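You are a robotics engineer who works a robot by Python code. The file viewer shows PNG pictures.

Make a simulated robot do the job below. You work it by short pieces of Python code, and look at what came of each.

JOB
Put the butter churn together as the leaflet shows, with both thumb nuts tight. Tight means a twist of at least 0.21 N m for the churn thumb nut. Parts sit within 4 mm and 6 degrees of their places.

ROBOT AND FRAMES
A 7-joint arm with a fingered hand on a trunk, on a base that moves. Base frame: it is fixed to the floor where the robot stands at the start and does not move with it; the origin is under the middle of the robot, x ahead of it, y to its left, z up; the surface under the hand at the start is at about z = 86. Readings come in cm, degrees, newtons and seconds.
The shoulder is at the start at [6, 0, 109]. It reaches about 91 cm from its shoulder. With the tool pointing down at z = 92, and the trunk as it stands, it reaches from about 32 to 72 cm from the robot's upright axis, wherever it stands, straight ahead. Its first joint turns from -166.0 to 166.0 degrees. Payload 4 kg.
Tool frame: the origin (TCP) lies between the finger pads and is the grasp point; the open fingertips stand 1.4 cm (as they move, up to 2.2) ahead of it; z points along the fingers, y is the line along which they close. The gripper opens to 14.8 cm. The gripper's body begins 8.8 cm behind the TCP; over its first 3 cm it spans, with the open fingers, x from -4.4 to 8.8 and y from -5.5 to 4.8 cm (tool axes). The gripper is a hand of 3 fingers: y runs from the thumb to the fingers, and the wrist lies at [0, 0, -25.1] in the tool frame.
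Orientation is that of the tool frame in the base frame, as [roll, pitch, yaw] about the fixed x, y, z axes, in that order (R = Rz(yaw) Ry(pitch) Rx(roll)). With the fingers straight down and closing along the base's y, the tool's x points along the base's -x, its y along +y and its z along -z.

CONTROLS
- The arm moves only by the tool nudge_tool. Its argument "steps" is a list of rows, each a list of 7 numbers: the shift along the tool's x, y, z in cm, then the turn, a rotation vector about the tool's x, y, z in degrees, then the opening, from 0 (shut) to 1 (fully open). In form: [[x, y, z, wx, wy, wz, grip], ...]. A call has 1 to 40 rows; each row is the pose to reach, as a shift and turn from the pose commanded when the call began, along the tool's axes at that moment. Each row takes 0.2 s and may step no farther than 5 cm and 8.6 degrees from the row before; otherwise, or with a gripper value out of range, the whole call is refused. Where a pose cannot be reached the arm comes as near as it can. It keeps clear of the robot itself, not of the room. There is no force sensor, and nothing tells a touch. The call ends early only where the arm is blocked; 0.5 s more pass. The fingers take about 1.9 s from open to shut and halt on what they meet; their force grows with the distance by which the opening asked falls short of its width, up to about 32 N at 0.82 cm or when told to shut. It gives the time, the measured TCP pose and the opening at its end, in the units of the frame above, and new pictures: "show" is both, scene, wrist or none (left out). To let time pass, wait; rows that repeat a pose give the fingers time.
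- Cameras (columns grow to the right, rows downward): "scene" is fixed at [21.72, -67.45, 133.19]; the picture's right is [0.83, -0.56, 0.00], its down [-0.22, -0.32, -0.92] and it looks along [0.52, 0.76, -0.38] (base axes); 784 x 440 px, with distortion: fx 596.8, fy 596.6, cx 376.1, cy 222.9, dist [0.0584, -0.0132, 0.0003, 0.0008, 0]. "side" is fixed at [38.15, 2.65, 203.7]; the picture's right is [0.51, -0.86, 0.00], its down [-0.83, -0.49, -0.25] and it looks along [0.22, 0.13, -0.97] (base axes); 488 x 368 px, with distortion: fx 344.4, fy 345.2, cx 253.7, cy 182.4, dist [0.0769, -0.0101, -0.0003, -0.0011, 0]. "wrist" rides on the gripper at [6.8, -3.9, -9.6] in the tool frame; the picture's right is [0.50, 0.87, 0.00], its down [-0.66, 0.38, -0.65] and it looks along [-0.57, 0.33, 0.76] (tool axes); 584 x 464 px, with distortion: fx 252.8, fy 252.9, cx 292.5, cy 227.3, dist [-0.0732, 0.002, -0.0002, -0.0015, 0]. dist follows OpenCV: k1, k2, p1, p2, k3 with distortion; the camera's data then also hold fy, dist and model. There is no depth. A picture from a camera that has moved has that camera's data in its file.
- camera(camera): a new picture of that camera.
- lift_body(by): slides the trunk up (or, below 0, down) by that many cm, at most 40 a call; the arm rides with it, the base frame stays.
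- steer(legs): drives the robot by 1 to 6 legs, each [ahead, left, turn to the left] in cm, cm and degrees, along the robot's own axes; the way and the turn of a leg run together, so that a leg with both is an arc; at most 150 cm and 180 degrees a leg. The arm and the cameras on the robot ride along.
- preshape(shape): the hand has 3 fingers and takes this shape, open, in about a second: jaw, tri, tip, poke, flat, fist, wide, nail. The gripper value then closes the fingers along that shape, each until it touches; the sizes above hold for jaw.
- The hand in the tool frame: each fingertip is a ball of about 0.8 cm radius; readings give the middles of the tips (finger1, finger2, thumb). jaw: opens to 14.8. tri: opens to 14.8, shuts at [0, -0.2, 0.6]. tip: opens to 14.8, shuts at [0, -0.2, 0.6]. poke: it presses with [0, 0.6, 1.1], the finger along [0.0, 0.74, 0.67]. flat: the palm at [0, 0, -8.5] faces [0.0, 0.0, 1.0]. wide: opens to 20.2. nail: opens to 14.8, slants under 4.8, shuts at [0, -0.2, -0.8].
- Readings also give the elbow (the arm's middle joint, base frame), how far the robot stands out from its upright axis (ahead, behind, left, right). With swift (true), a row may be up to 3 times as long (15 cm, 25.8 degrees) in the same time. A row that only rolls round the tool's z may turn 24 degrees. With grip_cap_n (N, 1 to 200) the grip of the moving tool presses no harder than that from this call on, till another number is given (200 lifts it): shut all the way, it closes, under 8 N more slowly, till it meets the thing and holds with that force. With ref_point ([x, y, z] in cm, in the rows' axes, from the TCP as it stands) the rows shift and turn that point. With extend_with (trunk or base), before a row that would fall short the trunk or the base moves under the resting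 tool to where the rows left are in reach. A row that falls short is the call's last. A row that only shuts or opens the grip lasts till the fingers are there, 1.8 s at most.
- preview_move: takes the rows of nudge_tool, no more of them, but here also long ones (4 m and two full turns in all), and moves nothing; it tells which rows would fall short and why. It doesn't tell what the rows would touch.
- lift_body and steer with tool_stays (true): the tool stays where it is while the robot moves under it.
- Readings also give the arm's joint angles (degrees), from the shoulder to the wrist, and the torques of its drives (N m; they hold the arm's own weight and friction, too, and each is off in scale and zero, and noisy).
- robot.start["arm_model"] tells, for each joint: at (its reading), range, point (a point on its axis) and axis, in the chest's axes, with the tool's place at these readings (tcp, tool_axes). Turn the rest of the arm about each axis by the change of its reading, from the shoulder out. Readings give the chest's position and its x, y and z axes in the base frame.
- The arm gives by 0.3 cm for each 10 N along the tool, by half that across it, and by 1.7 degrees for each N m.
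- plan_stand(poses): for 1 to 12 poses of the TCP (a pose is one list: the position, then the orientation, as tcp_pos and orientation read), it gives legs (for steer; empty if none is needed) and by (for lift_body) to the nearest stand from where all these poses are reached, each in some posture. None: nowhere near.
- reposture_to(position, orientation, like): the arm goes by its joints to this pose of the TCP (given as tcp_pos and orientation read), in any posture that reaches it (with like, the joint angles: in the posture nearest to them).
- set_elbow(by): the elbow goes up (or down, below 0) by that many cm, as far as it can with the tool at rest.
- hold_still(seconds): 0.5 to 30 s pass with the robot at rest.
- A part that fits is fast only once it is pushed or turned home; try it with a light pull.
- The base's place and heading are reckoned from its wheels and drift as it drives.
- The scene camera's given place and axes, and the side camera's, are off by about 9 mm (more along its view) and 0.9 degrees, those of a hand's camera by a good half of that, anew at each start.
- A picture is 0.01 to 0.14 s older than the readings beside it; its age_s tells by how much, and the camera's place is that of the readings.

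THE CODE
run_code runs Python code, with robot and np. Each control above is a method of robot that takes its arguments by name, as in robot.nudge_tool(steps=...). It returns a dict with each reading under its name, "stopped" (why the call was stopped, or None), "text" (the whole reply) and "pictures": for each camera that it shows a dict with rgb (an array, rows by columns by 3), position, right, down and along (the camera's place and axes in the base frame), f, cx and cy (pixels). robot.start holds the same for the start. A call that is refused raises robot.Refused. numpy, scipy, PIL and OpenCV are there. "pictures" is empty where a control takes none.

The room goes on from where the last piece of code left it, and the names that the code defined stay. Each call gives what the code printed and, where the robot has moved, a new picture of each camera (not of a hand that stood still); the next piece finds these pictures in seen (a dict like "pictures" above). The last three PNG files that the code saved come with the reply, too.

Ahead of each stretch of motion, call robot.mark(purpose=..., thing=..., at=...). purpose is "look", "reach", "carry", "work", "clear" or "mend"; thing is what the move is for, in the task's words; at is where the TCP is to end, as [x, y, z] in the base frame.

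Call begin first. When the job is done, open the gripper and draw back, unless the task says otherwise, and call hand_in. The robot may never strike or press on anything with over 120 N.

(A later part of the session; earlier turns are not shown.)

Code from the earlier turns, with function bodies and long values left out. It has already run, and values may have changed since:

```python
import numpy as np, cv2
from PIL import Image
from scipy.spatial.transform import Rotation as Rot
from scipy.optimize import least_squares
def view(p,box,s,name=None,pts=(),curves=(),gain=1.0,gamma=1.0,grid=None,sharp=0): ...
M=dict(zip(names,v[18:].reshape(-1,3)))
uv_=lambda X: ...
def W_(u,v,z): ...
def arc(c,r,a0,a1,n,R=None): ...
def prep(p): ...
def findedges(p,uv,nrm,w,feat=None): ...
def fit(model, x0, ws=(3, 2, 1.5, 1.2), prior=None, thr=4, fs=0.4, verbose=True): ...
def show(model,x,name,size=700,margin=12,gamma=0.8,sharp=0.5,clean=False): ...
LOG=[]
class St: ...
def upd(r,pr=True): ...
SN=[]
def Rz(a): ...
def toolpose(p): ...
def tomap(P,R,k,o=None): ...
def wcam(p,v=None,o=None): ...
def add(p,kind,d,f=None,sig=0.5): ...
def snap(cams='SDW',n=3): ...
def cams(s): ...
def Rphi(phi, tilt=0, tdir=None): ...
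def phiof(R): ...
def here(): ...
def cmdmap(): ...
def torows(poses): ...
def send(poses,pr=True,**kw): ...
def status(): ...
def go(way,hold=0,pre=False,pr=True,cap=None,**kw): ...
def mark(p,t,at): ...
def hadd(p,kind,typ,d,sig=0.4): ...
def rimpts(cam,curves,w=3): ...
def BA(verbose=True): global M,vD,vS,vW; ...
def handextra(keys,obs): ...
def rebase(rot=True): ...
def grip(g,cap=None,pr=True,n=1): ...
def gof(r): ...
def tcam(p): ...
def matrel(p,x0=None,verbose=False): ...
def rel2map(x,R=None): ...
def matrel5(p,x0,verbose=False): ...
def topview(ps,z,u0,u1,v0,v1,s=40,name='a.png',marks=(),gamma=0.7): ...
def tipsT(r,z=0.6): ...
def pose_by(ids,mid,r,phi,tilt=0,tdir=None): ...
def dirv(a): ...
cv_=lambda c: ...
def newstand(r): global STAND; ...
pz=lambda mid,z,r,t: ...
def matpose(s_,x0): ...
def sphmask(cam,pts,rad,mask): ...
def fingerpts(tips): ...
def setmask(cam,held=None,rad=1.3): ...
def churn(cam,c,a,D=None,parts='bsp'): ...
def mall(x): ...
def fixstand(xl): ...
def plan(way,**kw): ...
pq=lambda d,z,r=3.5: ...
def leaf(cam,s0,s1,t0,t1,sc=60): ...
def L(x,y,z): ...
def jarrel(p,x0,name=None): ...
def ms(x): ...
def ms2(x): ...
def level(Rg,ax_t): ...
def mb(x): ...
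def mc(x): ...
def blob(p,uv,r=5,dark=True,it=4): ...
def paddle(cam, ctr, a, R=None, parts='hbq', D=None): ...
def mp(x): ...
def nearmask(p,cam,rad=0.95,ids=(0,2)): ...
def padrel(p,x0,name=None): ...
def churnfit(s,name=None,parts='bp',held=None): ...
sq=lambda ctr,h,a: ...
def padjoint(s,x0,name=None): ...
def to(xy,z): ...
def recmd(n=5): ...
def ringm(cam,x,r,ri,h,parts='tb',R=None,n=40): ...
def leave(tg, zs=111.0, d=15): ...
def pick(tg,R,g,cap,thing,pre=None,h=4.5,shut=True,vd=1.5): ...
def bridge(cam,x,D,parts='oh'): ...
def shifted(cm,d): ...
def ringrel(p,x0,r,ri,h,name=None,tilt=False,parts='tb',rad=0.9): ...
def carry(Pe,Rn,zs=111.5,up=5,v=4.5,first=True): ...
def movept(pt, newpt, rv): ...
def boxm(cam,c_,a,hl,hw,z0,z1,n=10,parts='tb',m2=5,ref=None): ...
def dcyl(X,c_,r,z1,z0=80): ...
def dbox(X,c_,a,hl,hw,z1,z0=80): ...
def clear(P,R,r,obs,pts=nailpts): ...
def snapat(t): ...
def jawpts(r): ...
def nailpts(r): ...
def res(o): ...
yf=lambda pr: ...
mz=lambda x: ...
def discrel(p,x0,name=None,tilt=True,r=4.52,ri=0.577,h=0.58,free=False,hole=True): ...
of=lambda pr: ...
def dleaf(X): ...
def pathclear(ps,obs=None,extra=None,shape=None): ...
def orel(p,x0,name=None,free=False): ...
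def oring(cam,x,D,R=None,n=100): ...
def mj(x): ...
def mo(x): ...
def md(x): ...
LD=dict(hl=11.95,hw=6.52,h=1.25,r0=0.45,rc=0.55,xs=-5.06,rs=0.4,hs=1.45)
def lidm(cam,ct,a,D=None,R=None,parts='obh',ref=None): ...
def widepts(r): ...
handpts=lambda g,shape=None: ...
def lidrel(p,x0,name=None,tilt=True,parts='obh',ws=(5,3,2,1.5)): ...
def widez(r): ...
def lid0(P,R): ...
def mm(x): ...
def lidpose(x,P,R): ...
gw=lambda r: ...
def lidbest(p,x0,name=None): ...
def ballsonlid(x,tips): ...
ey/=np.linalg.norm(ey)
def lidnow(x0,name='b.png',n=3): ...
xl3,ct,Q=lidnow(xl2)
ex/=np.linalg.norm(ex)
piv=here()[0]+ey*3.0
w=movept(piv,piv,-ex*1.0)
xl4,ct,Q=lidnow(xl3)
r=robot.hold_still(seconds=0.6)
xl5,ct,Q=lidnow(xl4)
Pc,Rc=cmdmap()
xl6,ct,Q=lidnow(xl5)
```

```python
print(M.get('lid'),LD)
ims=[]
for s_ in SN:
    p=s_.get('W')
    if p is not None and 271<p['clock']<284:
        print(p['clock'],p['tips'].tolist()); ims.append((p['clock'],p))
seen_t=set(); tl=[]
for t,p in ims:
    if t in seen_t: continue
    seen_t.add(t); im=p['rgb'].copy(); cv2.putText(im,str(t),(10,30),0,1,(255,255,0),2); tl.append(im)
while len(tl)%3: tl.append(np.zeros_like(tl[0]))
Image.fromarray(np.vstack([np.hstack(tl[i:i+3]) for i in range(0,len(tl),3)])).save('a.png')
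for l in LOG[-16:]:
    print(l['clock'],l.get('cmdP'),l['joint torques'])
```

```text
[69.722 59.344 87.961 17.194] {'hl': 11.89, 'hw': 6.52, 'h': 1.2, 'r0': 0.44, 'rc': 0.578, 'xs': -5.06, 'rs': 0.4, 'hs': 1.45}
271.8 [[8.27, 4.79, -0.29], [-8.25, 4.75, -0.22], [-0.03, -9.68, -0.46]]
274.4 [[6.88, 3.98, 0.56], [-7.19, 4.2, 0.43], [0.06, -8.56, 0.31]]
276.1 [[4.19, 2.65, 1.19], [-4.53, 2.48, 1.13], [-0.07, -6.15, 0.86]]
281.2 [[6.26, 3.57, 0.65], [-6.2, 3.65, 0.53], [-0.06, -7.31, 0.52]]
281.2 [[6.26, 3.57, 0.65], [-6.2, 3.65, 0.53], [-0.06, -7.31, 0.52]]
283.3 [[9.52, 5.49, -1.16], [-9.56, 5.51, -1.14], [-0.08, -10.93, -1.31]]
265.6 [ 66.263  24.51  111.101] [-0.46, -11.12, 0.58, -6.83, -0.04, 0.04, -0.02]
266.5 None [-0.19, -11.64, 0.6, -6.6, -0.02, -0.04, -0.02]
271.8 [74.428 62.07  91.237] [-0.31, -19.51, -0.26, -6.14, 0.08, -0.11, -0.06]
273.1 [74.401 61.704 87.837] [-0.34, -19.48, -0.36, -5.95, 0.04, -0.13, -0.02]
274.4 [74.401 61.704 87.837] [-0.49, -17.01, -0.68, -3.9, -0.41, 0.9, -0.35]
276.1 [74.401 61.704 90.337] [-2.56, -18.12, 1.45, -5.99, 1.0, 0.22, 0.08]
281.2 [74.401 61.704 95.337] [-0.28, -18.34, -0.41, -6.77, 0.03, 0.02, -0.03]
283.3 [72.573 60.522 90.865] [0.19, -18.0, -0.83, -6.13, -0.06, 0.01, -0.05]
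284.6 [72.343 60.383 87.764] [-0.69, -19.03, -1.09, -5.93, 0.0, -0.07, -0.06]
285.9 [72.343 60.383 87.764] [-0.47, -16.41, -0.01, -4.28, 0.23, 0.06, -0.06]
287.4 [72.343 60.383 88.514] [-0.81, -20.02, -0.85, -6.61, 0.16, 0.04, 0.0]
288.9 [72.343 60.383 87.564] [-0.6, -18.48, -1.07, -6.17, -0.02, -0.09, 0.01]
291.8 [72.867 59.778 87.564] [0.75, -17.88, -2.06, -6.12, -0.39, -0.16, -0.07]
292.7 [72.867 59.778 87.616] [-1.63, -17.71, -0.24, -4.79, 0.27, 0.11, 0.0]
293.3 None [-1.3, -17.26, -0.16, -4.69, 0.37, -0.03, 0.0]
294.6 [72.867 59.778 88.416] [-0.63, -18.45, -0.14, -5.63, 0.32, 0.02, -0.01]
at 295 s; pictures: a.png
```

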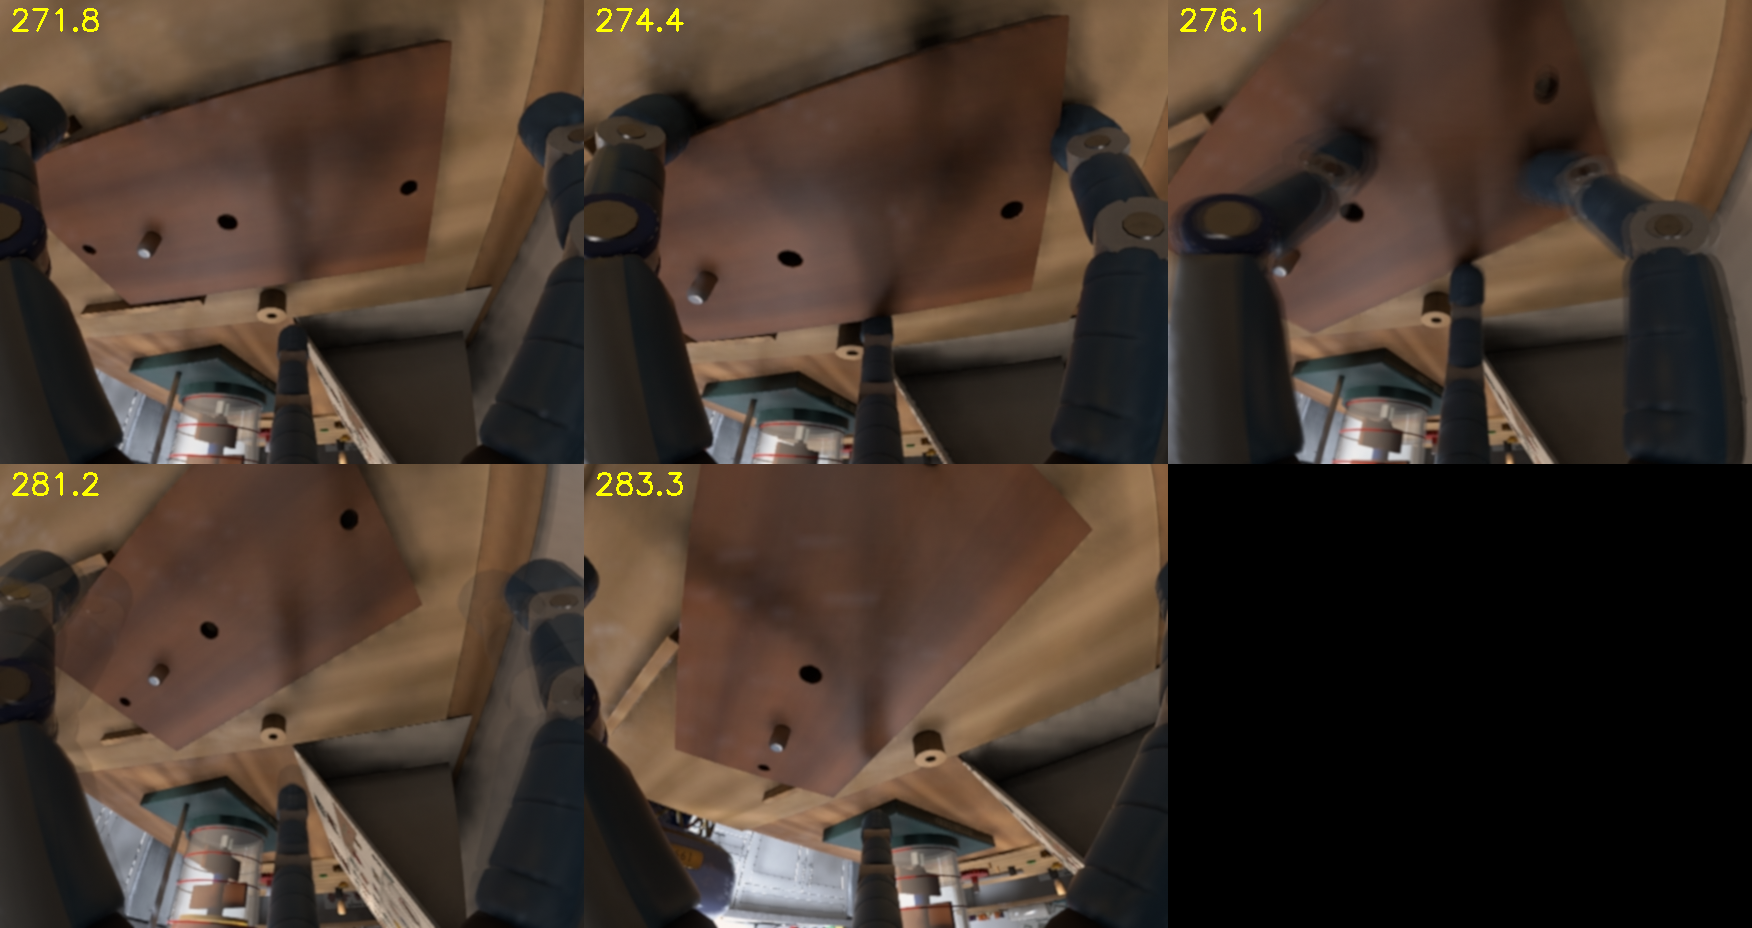

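```python
Pc,Rc=cmdmap()
ctl=np.array([68.08,60.45,88.57]); ya=40.6
Rn=Rot.from_rotvec(np.radians(-3.5*dirv(ya)+1.0*dirv(ya+90))).as_matrix()@Rphi(ya-120)
Ph=ctl+6.1*dirv(ya); Ph[2]=90.7; Ph=Ph-(here()[0]-Pc)*[1,1,0]
mark('mend','wooden lid',Ph)
ps=[(Pc,Rc,0.80),(Pc,Rc,0.90),(Pc+[0,0,0.1],Rc,0.95)]
send(ps,pr=False)
go([dict(P=Pc+[0,0,2.1],b=0.8),dict(P=Ph,R=Rn,g=0.88)],v=2.5,acc=0.9)
P,R=here(); T_=R@Rphi(0).T
def lidguess(ct,Q):
    P,R=here(); T_=R@Rphi(0).T; c=T_.T@(ct-P); A=T_.T@Q; a=np.degrees(np.arctan2(A[1,0],A[0,0])); rv=np.degrees(Rot.from_matrix(A@Rz(a).T).as_rotvec()); return np.array([*c,a,rv[0],rv[1]])
xl7,ct,Q=lidnow(lidguess(ctl,Rot.from_rotvec(np.radians(-4.5*dirv(ya)+0.8*dirv(ya+90))).as_matrix()@Rz(ya)),n=5)
```

```text
t 298.1 map [72.72 64.49 90.82] phi -79.5 meas-cmd [0.26 0.14 0.12] [-0.07 -0.26 -0.02] w 17.57 g 0.880 
  q [-20.2, 59.0, -5.5, 60.9, 1.0, 60.6, 52.7] tq [-0.23, -19.83, -0.52, -6.01, -0.01, -0.12, 0.01] chest z 114.4 
  tips [[8.29, 4.8, -0.34], [-8.34, 4.8, -0.38], [0.0, -9.67, -0.29]]
fit [  0.767  -3.985   0.286 154.102  -0.49   -1.296] sd [0.024 0.026 0.016 0.166 0.244 0.113] med 0.27 n 32 / 196
r [9.58 9.62 9.67] side [ 0.01  0.01 -0.  ]
[[10.35 -8.63  0.29]
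 [-6.23 -7.44 -0.07]
 [ 3.12  6.4   0.09]]
ballz [90.87 91.64 90.48] lid [68.81 63.11 90.91] yaw 74.53 slopes [-4.09 -2.72]
at 298 s; pictures: scene, wrist, side, b.png
```

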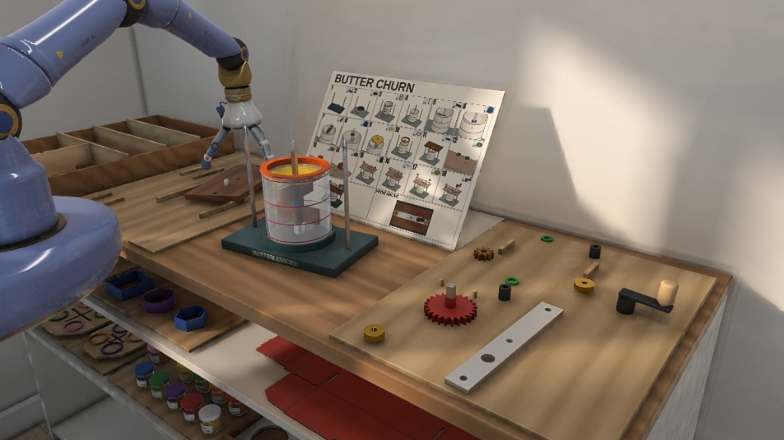

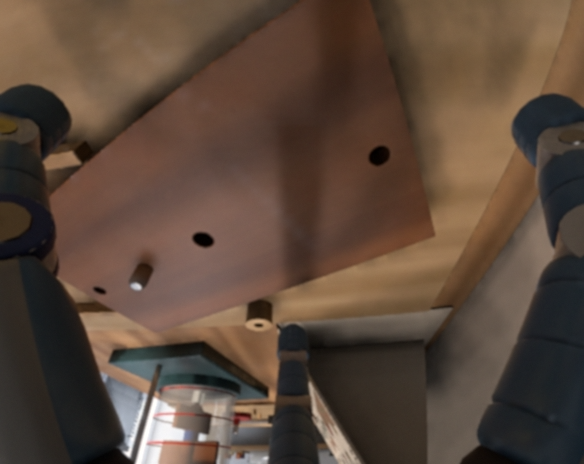

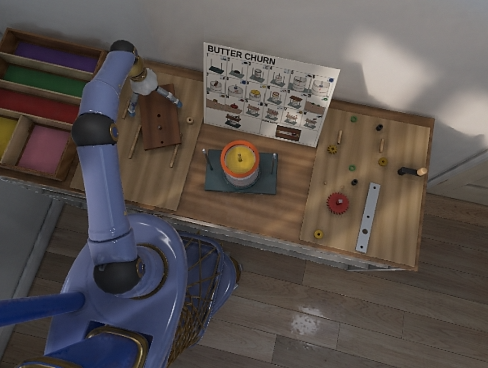

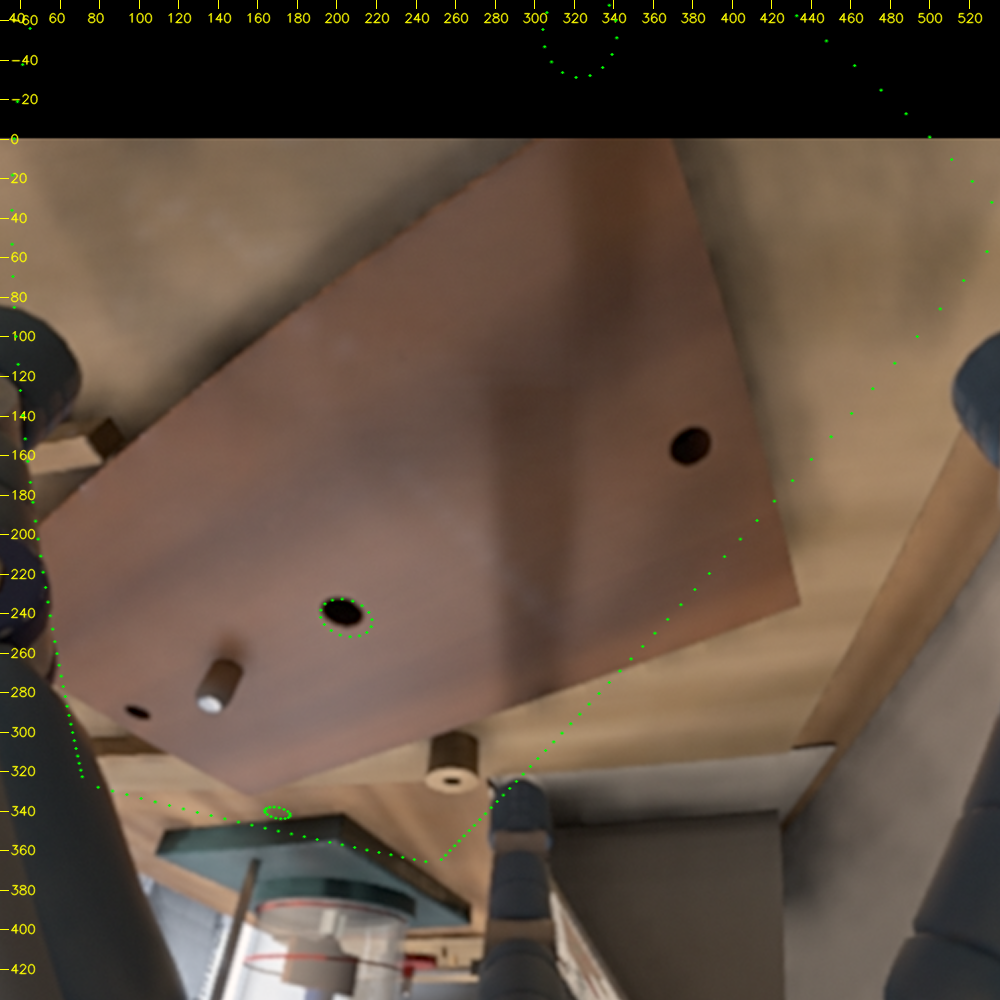

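```python
xl7,ct,Q=lidnow(lidguess(ctl,Rot.from_rotvec(np.radians(-4.5*dirv(ya)+0.8*dirv(ya+90))).as_matrix()@Rz(ya)),n=5)
cw=wcam(SN[-1]['W'])
for uv in [(84,141),(75,150),(83,162),(93,151)]:
    d=cw.ray(uv)
    for z in (87.9,86.7):
        X=cw.pos+d*(z-cw.pos[2])/d[2]; print(uv,z,np.round(Q.T@(X-ct),2),np.round(uv_(X),2))
view(SN[-1]['W'],(0,80,160,220),6,'a.png',gamma=0.7,sharp=0.6,grid=10);
```

```text
fit [  2.969  -5.255  -2.212 119.891  -0.685   0.17 ] sd [0.005 0.006 0.01  0.046 0.057 0.105] med 0.19 n 152 / 196
r [9.58 9.62 9.67] side [ 0.01  0.01 -0.  ]
[[15.59 -0.02  2.69]
 [ 1.21 -8.36  2.67]
 [ 1.16  8.34  2.44]]
ballz [90.87 91.64 90.48] lid [68.04 60.57 88.53] yaw 40.39 slopes [-1.29 -3.19]
(84, 141) 87.9 [-0.79  7.24 -0.25] [79.1 44.5]
(84, 141) 86.7 [-1.94  7.36 -1.47] [78. 44.]
(75, 150) 87.9 [-1.6   7.22 -0.27] [78.4 44.1]
(75, 150) 86.7 [-2.84  7.34 -1.49] [77.2 43.7]
(83, 162) 87.9 [-1.87  6.64 -0.31] [78.3 43.5]
(83, 162) 86.7 [-3.14  6.69 -1.53] [77.2 43. ]
(93, 151) 87.9 [-0.89  6.71 -0.28] [79.2 43.9]
(93, 151) 86.7 [-2.05  6.77 -1.51] [78.1 43.5]
at 298 s; pictures: b.png, a.png
```

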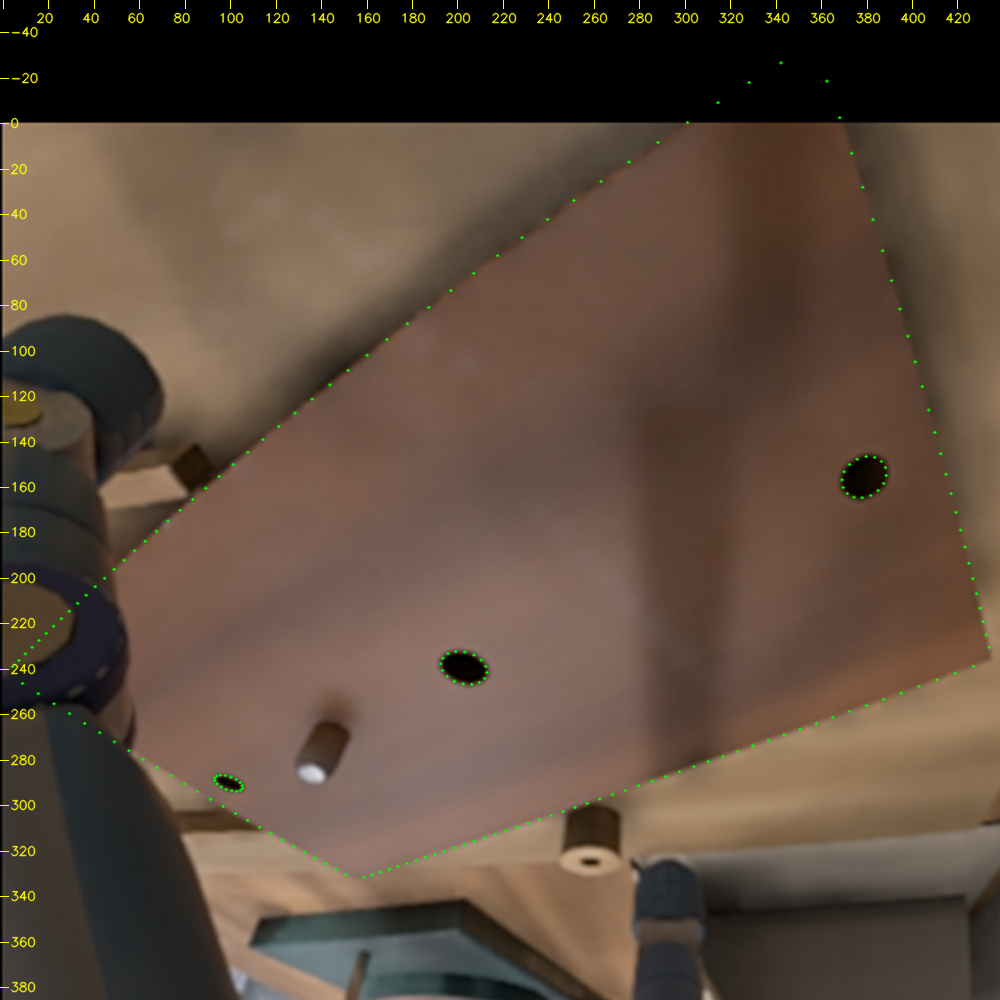

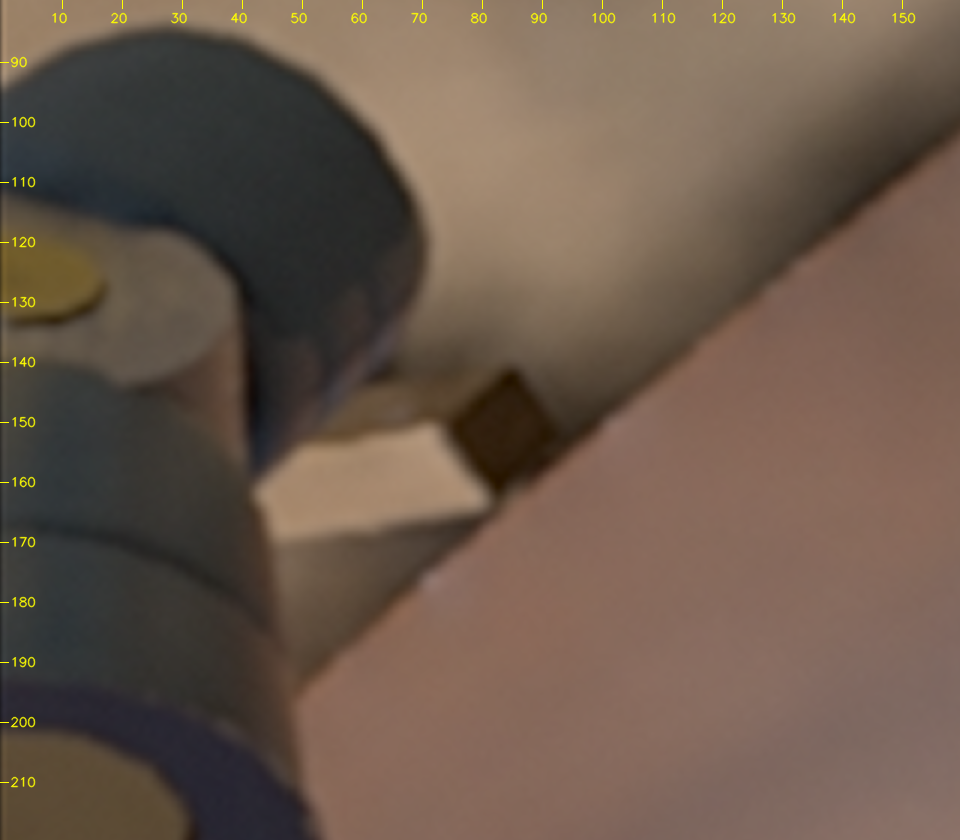

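```python
P,R=here(); Pc,Rc=cmdmap(); ya=40.39
Rdes=Rot.from_rotvec(np.radians(-2.3*dirv(ya)+0.6*dirv(ya+90))).as_matrix()@Rphi(ya-120)
Pd=ct+6.4*dirv(ya); Pd[2]=88.35
Rn=Rdes@R.T@Rc; tg=Pd+(Pc-P)
print(P,Pc,tg)
mark('reach','wooden lid',tg)
go([dict(P=tg+[0,0,1.3],R=Rn,g=0.86,b=0.5),dict(P=tg,g=0.845,v=0.8)],v=1.5,acc=0.8)
snap('W',1); xl8,ct,Q=lidnow(lidguess(ct,Q))
```

```text
[72.598 64.576 90.66 ] [72.459 64.352 90.7  ] [72.779 64.493 88.39 ]
t 299.2 map [73.01 64.57 88.49] phi -79.5 meas-cmd [0.23 0.08 0.1 ] [-0.12 -0.24  0.1 ] w 16.98 g 0.845 
  q [-18.9, 61.9, -4.7, 59.2, 1.9, 59.3, 51.6] tq [-0.27, -20.36, -0.38, -6.1, 0.01, -0.09, -0.03] chest z 114.4 
  tips [[7.96, 4.52, -0.11], [-8.03, 4.56, -0.03], [0.06, -9.25, -0.11]]
fit [  3.101  -5.628   0.135 119.887  -0.12   -1.073] sd [0.007 0.006 0.009 0.06  0.065 0.092] med 0.17 n 109 / 196
r [9.15 9.23 9.25] side [-0.07  0.07  0.06]
[[15.58 -0.03  0.15]
 [ 1.77 -8.09 -0.21]
 [ 1.84  7.92  0.12]]
ballz [88.46 88.88 88.34] lid [68.   60.47 88.7 ] yaw 40.49 slopes [-1.41 -3.12]
at 299 s; pictures: scene, wrist, side, b.png
```

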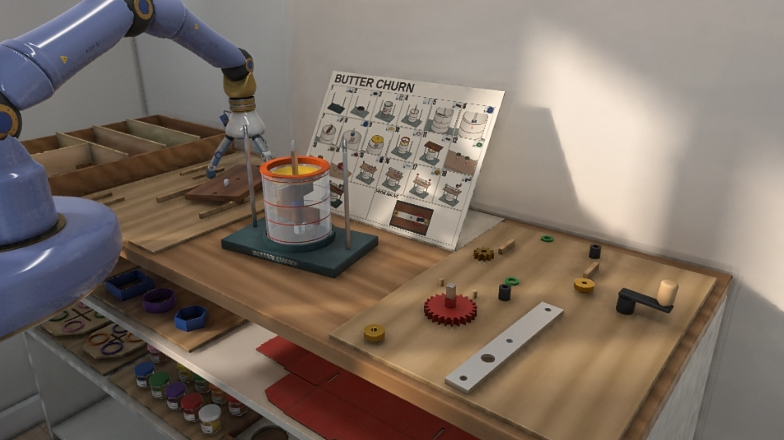

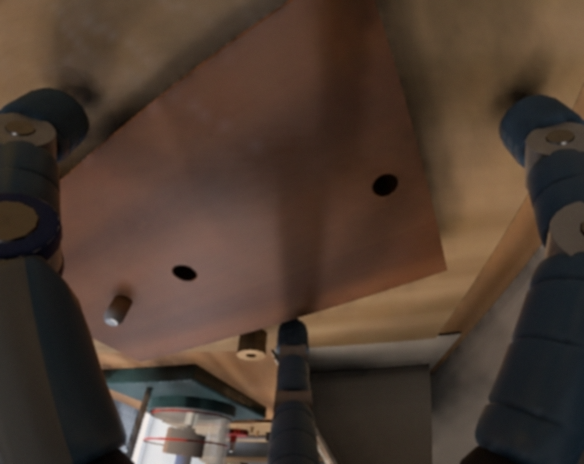

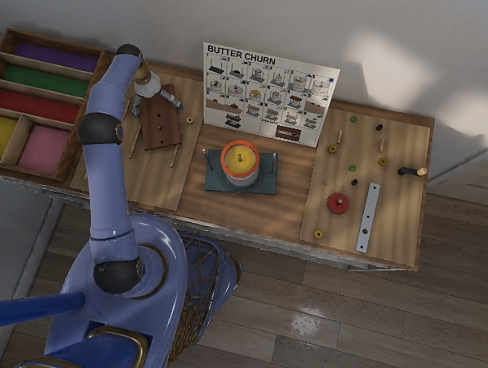

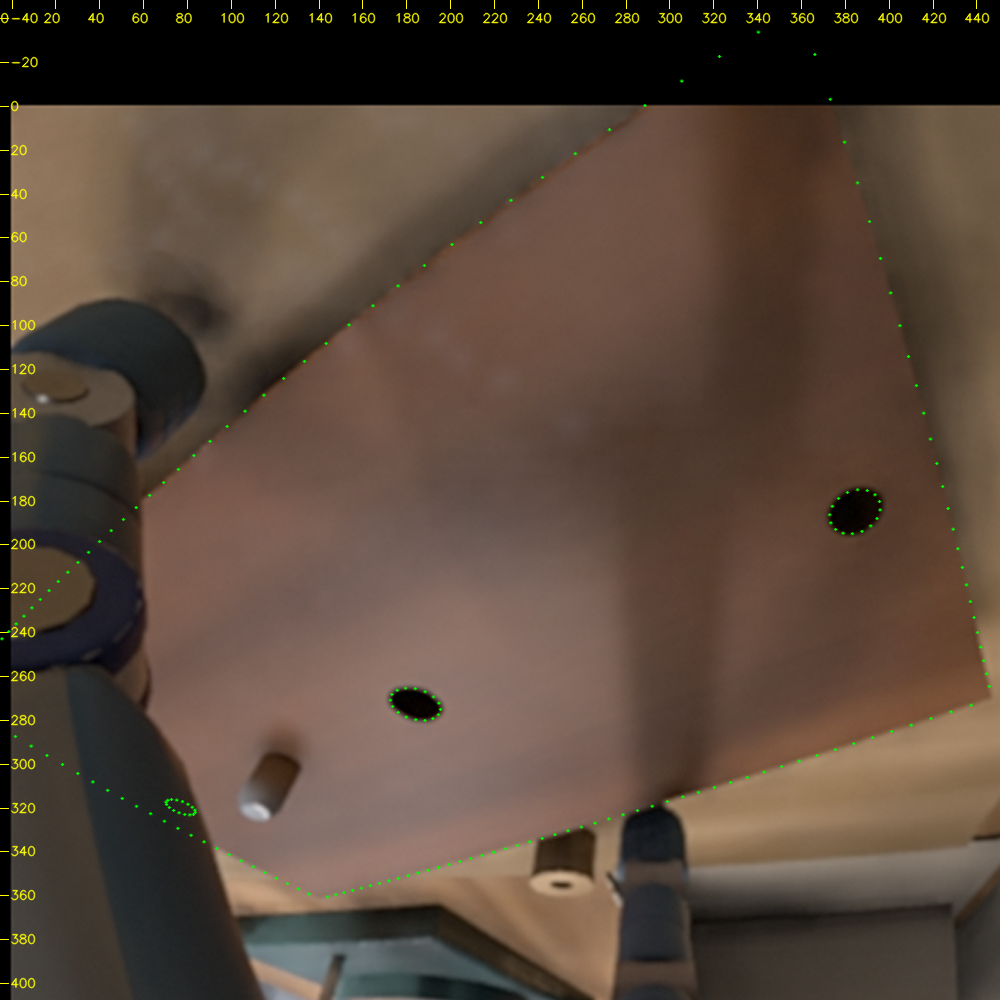

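```python
Pc,Rc=cmdmap()
send([(Pc-[0,0,0.05],Rc,0.0)],grip_cap_n=20)
xl9,ct,Q=lidnow(xl8)
```

```text
t 300.7 map [72.99 64.56 88.51] phi -79.5 meas-cmd [0.21 0.07 0.17] [-0.12 -0.24  0.1 ] w 14.68 g 0.000 
  q [-18.9, 61.9, -4.7, 59.3, 1.9, 59.3, 51.6] tq [-0.3, -19.74, -0.42, -6.23, 0.0, -0.08, -0.03] chest z 114.39 
  tips [[6.56, 3.73, 0.63], [-7.36, 4.19, 0.36], [-0.09, -8.77, 0.34]]
fit [  3.039  -5.633   0.114 120.083  -0.104  -1.173] sd [0.009 0.006 0.009 0.064 0.069 0.093] med 0.17 n 102 / 196
r [7.55 8.47 8.77] side [-0.05  0.05 -0.09]
[[13.95 -0.14 -0.58]
 [ 2.11 -7.49 -0.58]
 [ 1.95  7.37 -0.31]]
ballz [87.77 88.48 87.92] lid [67.98 60.52 88.69] yaw 40.68 slopes [-1.44 -3.21]
at 301 s; pictures: scene, wrist, side, b.png
```

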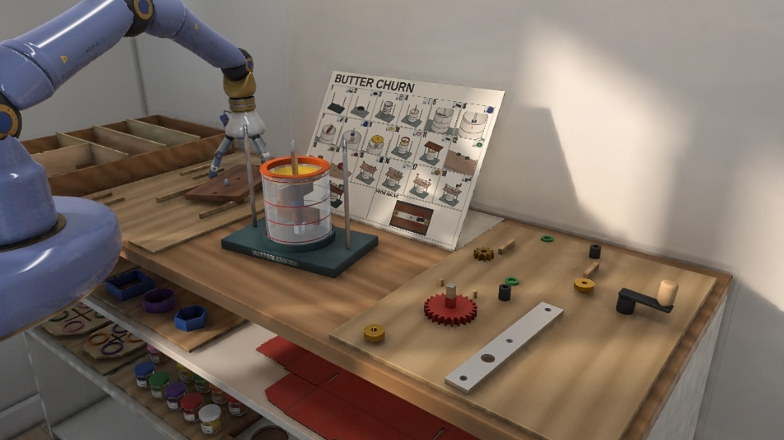

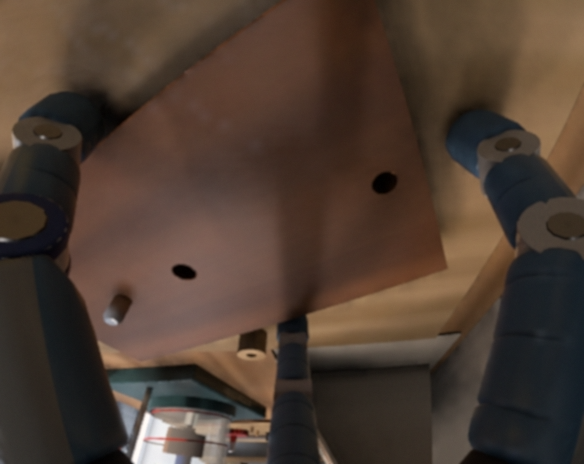

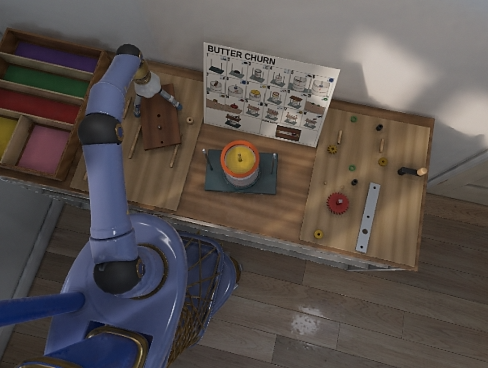

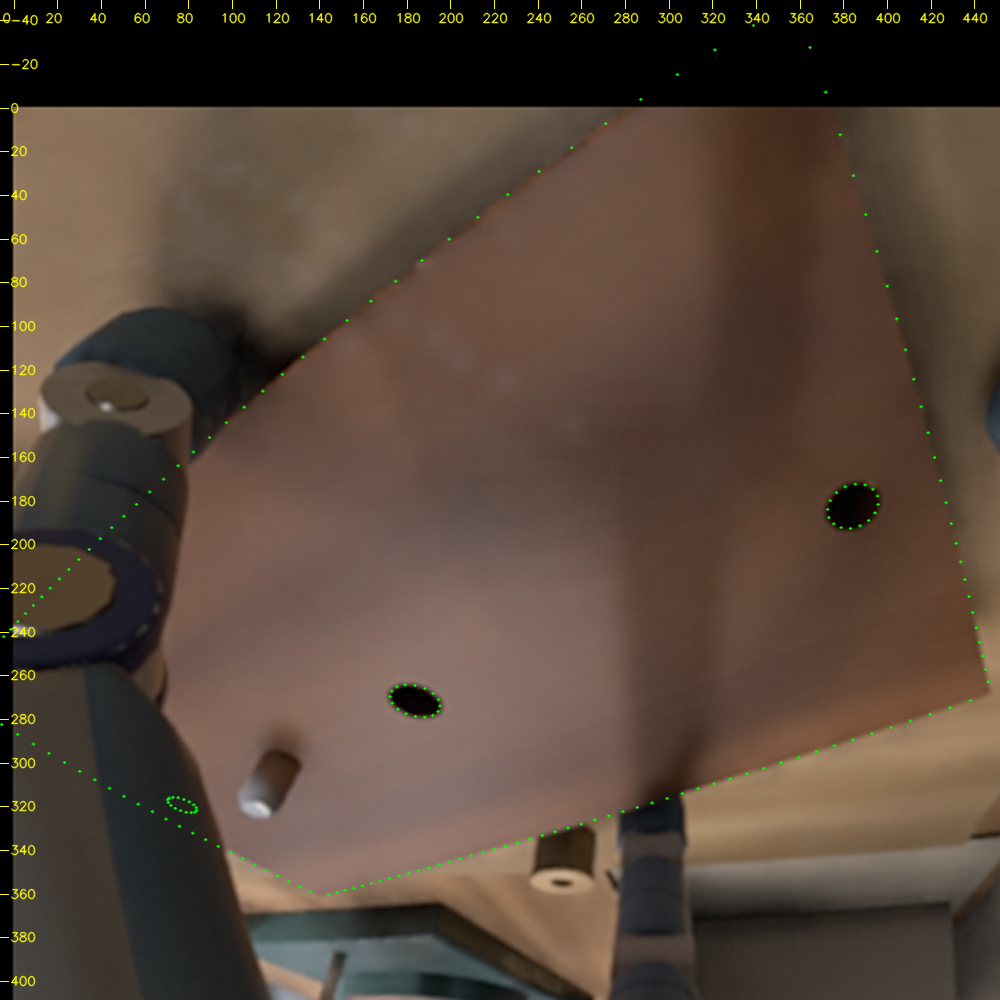

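```python
r=robot.hold_still(seconds=1.0); upd(r,False); status()
xl9,ct,Q=lidnow(xl9)
```

```text
t 301.7 map [72.99 64.56 88.51] phi -79.5 meas-cmd [0.21 0.07 0.17] [-0.12 -0.24  0.1 ] w 13.81 g 0.000 
  q [-18.9, 61.9, -4.7, 59.3, 2.0, 59.3, 51.6] tq [-0.3, -19.72, -0.43, -6.32, -0.02, -0.03, -0.01] chest z 114.39 
  tips [[5.43, 3.18, 0.6], [-7.45, 4.13, 0.48], [-0.09, -8.77, 0.34]]
fit [  3.038  -5.632   0.114 120.075  -0.081  -1.177] sd [0.009 0.006 0.009 0.064 0.065 0.092] med 0.17 n 99 / 196
r [6.29 8.52 8.77] side [ 0.04  0.15 -0.09]
[[12.7  -0.23 -0.57]
 [ 2.01 -7.48 -0.7 ]
 [ 1.95  7.37 -0.31]]
ballz [87.82 88.36 87.92] lid [67.98 60.52 88.69] yaw 40.66 slopes [-1.42 -3.22]
at 302 s; pictures: scene, wrist, side, b.png
```

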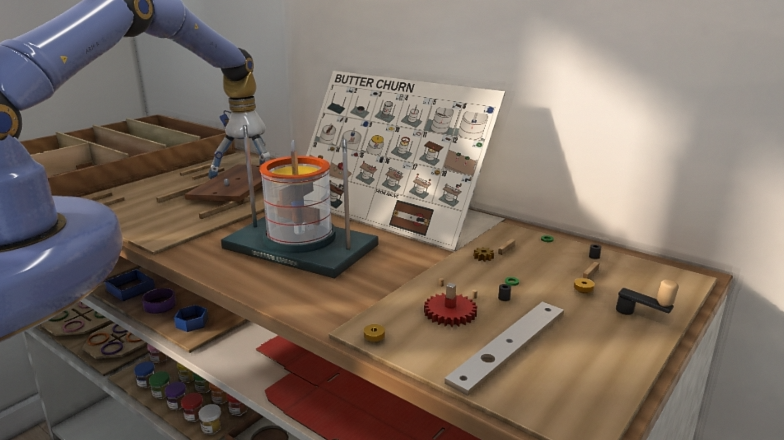

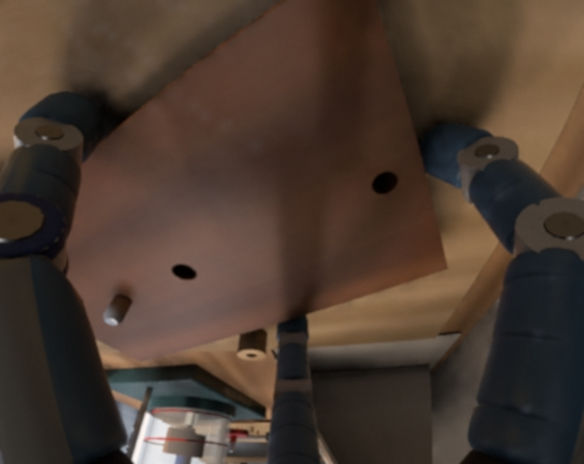

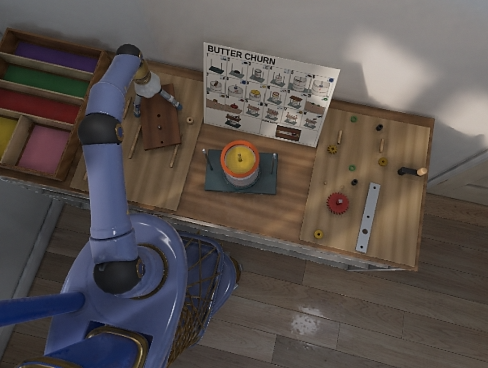

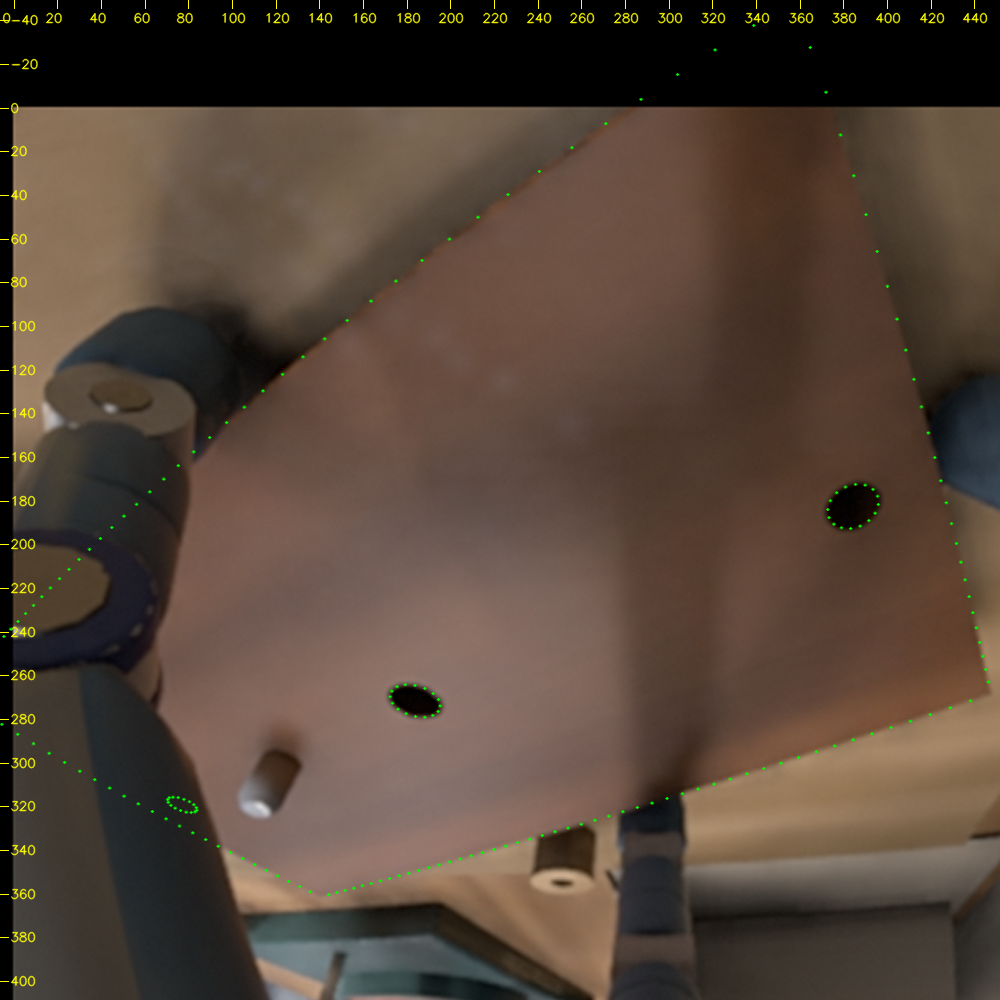

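```python
r=robot.hold_still(seconds=1.0); upd(r,False); status()
xl9,ct,Q=lidnow(xl9)
```

```text
t 302.7 map [72.97 64.64 88.48] phi -79.7 meas-cmd [0.19 0.15 0.14] [-0.09 -0.14 -0.1 ] w 13.34 g 0.000 
  q [-18.9, 61.9, -4.6, 59.1, 2.1, 59.5, 51.7] tq [0.76, -17.79, -0.95, -4.47, -0.41, 0.44, -0.13] chest z 114.4 
  tips [[5.12, 2.98, 0.6], [-6.92, 4.34, 0.63], [0.01, -8.28, 0.47]]
fit [  3.241  -5.696   0.026 120.238   0.472  -1.601] sd [0.009 0.007 0.01  0.069 0.067 0.106] med 0.14 n 93 / 196
r [5.92 8.16 8.28] side [ 0.02 -0.3   0.01]
[[12.48 -0.1  -0.54]
 [ 2.71 -7.25 -0.84]
 [ 2.45  7.13 -0.28]]
ballz [87.7  88.07 87.71] lid [67.91 60.4  88.5 ] yaw 40.56 slopes [-1.2  -3.73]
at 303 s; pictures: scene, wrist, side, b.png
```

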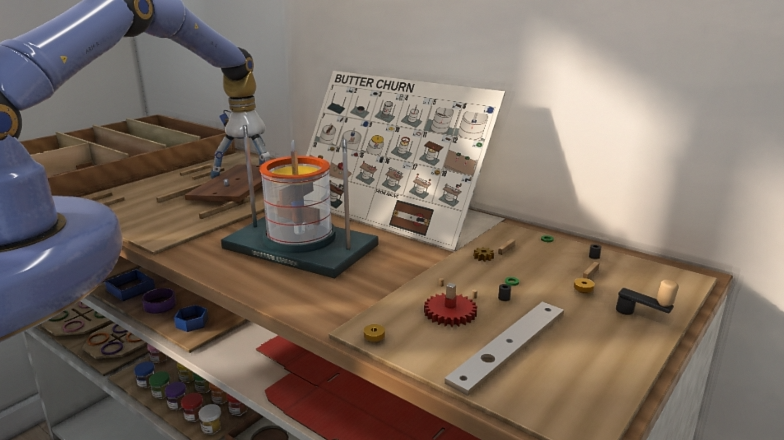

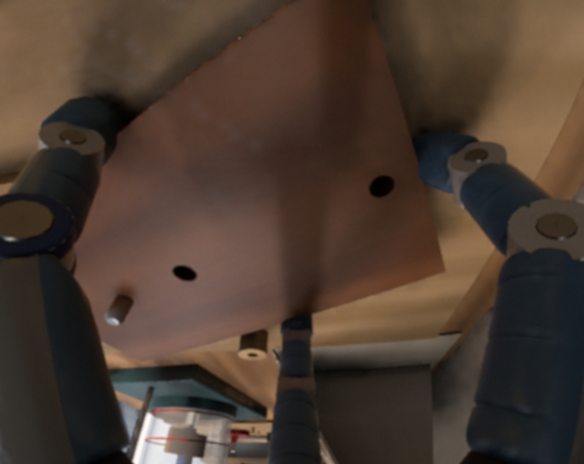

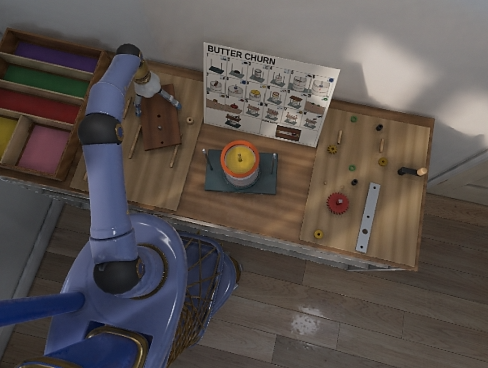

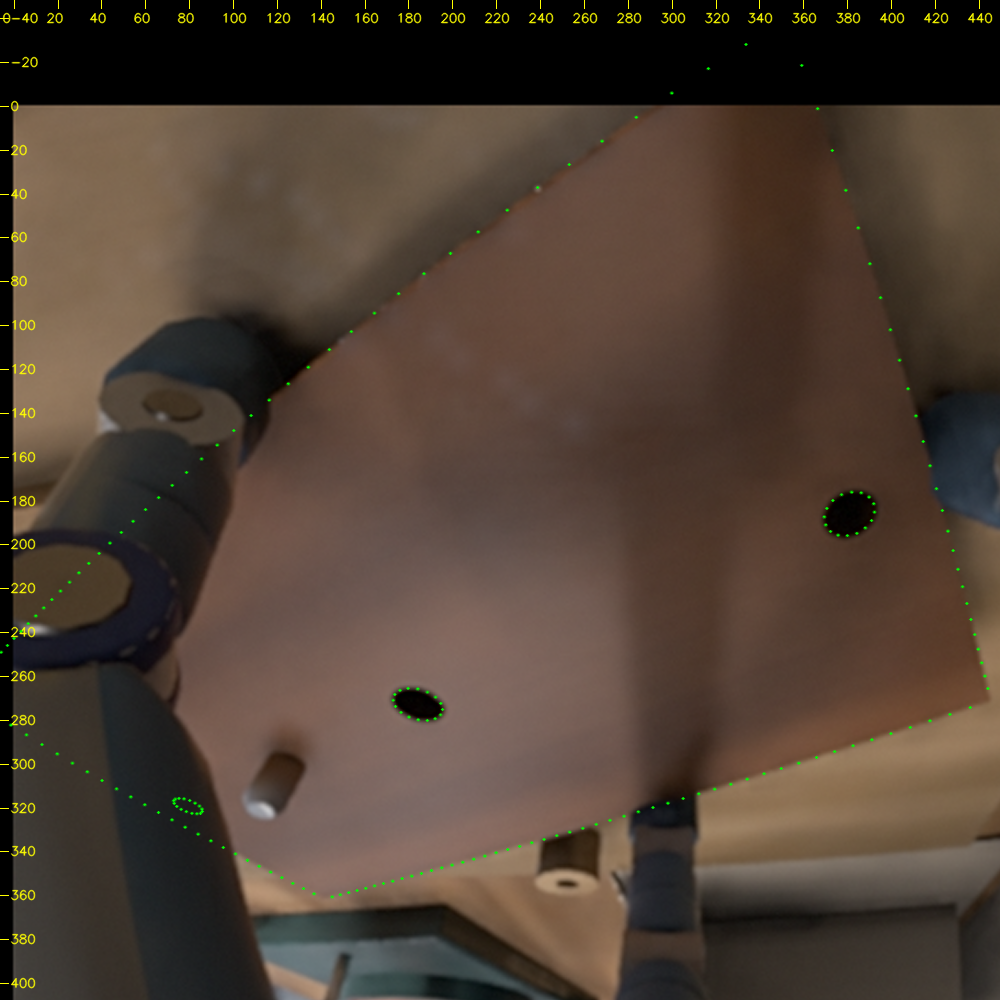

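```python
Pc,Rc=cmdmap()
mark('carry','wooden lid',Pc+[0,0,1.0])
send([(Pc+[0,0,z],Rc,0.0) for z in (0.1,0.25,0.45,0.7,1.0)],grip_cap_n=20)
xl10,ct,Q=lidnow(xl9)
```

```text
t 304.1 map [73.29 64.43 89.76] phi -79.4 meas-cmd [ 0.51 -0.06  0.42] [0.12 1.06 0.16] w 11.97 g 0.000 
  q [-18.2, 61.6, -4.2, 57.3, 2.3, 62.4, 50.9] tq [-2.98, -14.37, 2.45, -3.07, 1.0, 0.63, 0.1] chest z 114.4 
  tips [[4.44, 2.34, 0.69], [-6.43, 3.96, 0.76], [-0.03, -6.73, 0.86]]
fit [  3.31   -6.003   0.037 122.185  -0.293   0.541] sd [0.015 0.022 0.021 0.192 0.152 0.206] med 0.32 n 31 / 196
r [5.02 7.55 6.73] side [-0.19 -0.21 -0.03]
[[11.86 -0.4  -0.73]
 [ 3.   -6.91 -0.72]
 [ 3.68  5.53 -0.96]]
ballz [88.91 89.22 88.81] lid [67.92 59.97 89.93] yaw 42.72 slopes [-1.44 -0.73]
at 304 s; pictures: scene, wrist, side, b.png
```

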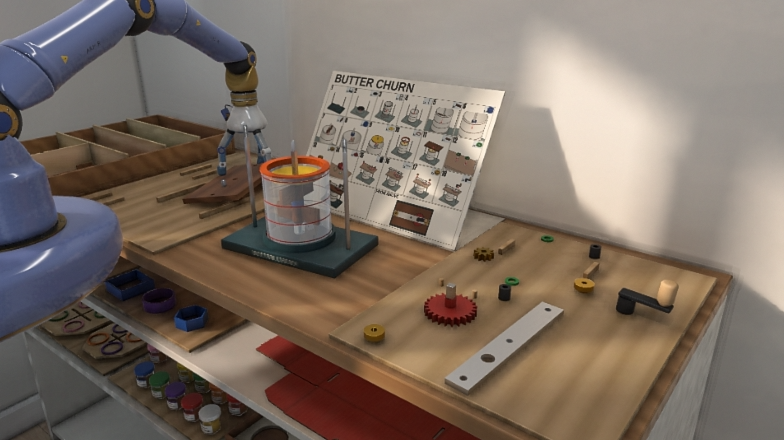

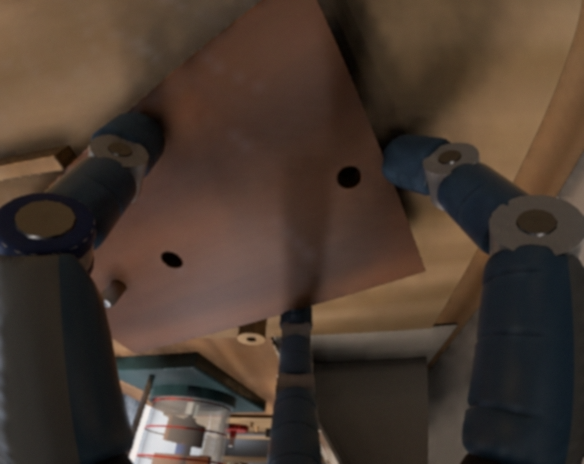

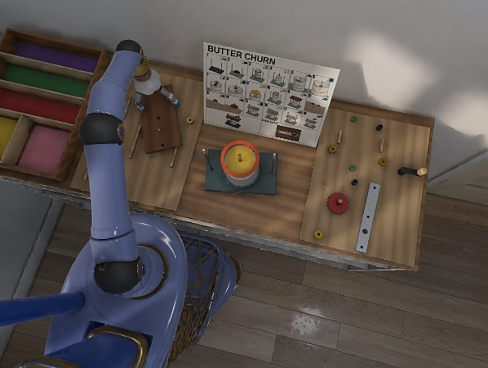

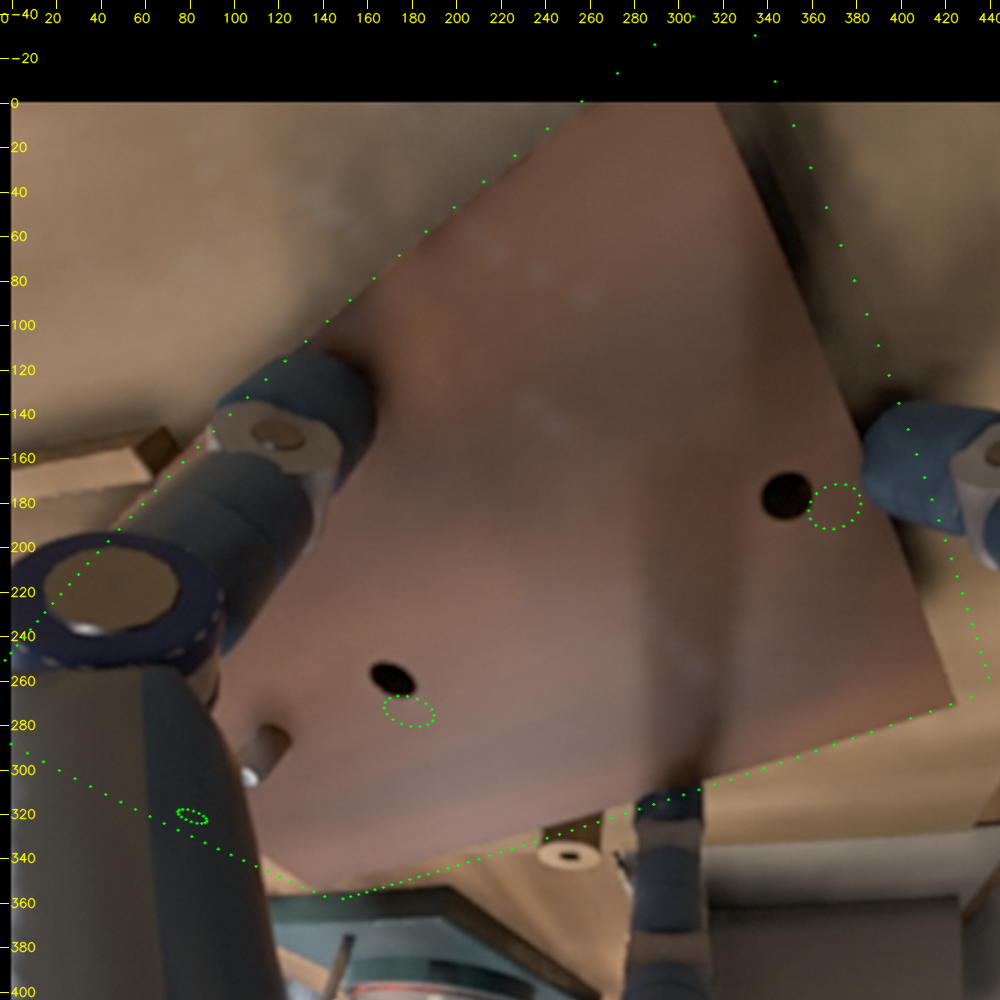

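```python
p=SN[-1]['W']; cam=tcam(p)
def lidpts(p,obs,x0):
    cam=tcam(p)
    def r(x):
        Qq=Rot.from_rotvec(np.radians([x[4],x[5],0])).as_matrix()@Rz(x[3])
        return np.concatenate([cam.proj(np.array(x[:3])+Qq@np.array(a,float))-np.array(uv) for a,uv in obs])
    s_=least_squares(r,x0); print(np.round(s_.fun,1)); return s_.x
x=lidpts(p,[((10.4,0,0),(348.5,177)),((0,0,0),(172,259.5)),((11.89,-6.52,0),(425,270.5)),((-5.06,0,1.45),(105,303))],xl9)
print(x)
xl10,ct,Q=lidnow(x)
# thumb's distal joint disc in the tool frame
tl=[]
for s_ in SN:
    p=s_.get('W')
    if p is not None and p['clock'] in (274.4,298.1,299.2,301.7,302.7,304.1,294.6,271.8) and p['clock'] not in [t for t,_ in tl]:
        im=view(p,(0,70,170,270),2.6,gamma=0.6,sharp=0.6,grid=20); cv2.putText(im,str(p['clock']),(200,500),0,1,(255,255,0),2); tl.append((p['clock'],im))
ims=[i for _,i in tl]
while len(ims)%4: ims.append(np.zeros_like(ims[0]))
Image.fromarray(np.vstack([np.hstack(ims[i:i+4]) for i in range(0,len(ims),4)])).save('a.png')
```

```text
[-0.  -0.   0.1  0.4  0.  -0.1 -0.1 -0.3]
[  3.396  -6.758  -1.003 120.773   4.914  -6.289]
fit [  3.346  -6.762  -0.975 120.821   5.01   -5.758] sd [0.009 0.008 0.011 0.09  0.092 0.156] med 0.21 n 89 / 196
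r [5.02 7.55 6.73] side [-0.19 -0.21 -0.03]
[[12.54 -0.48 -0.07]
 [ 3.83 -7.14 -0.82]
 [ 4.22  5.22  0.7 ]]
ballz [88.91 89.22 88.81] lid [67.18 59.77 88.93] yaw 41.48 slopes [-0.11 -8.85]
at 304 s; pictures: b.png, a.png
```

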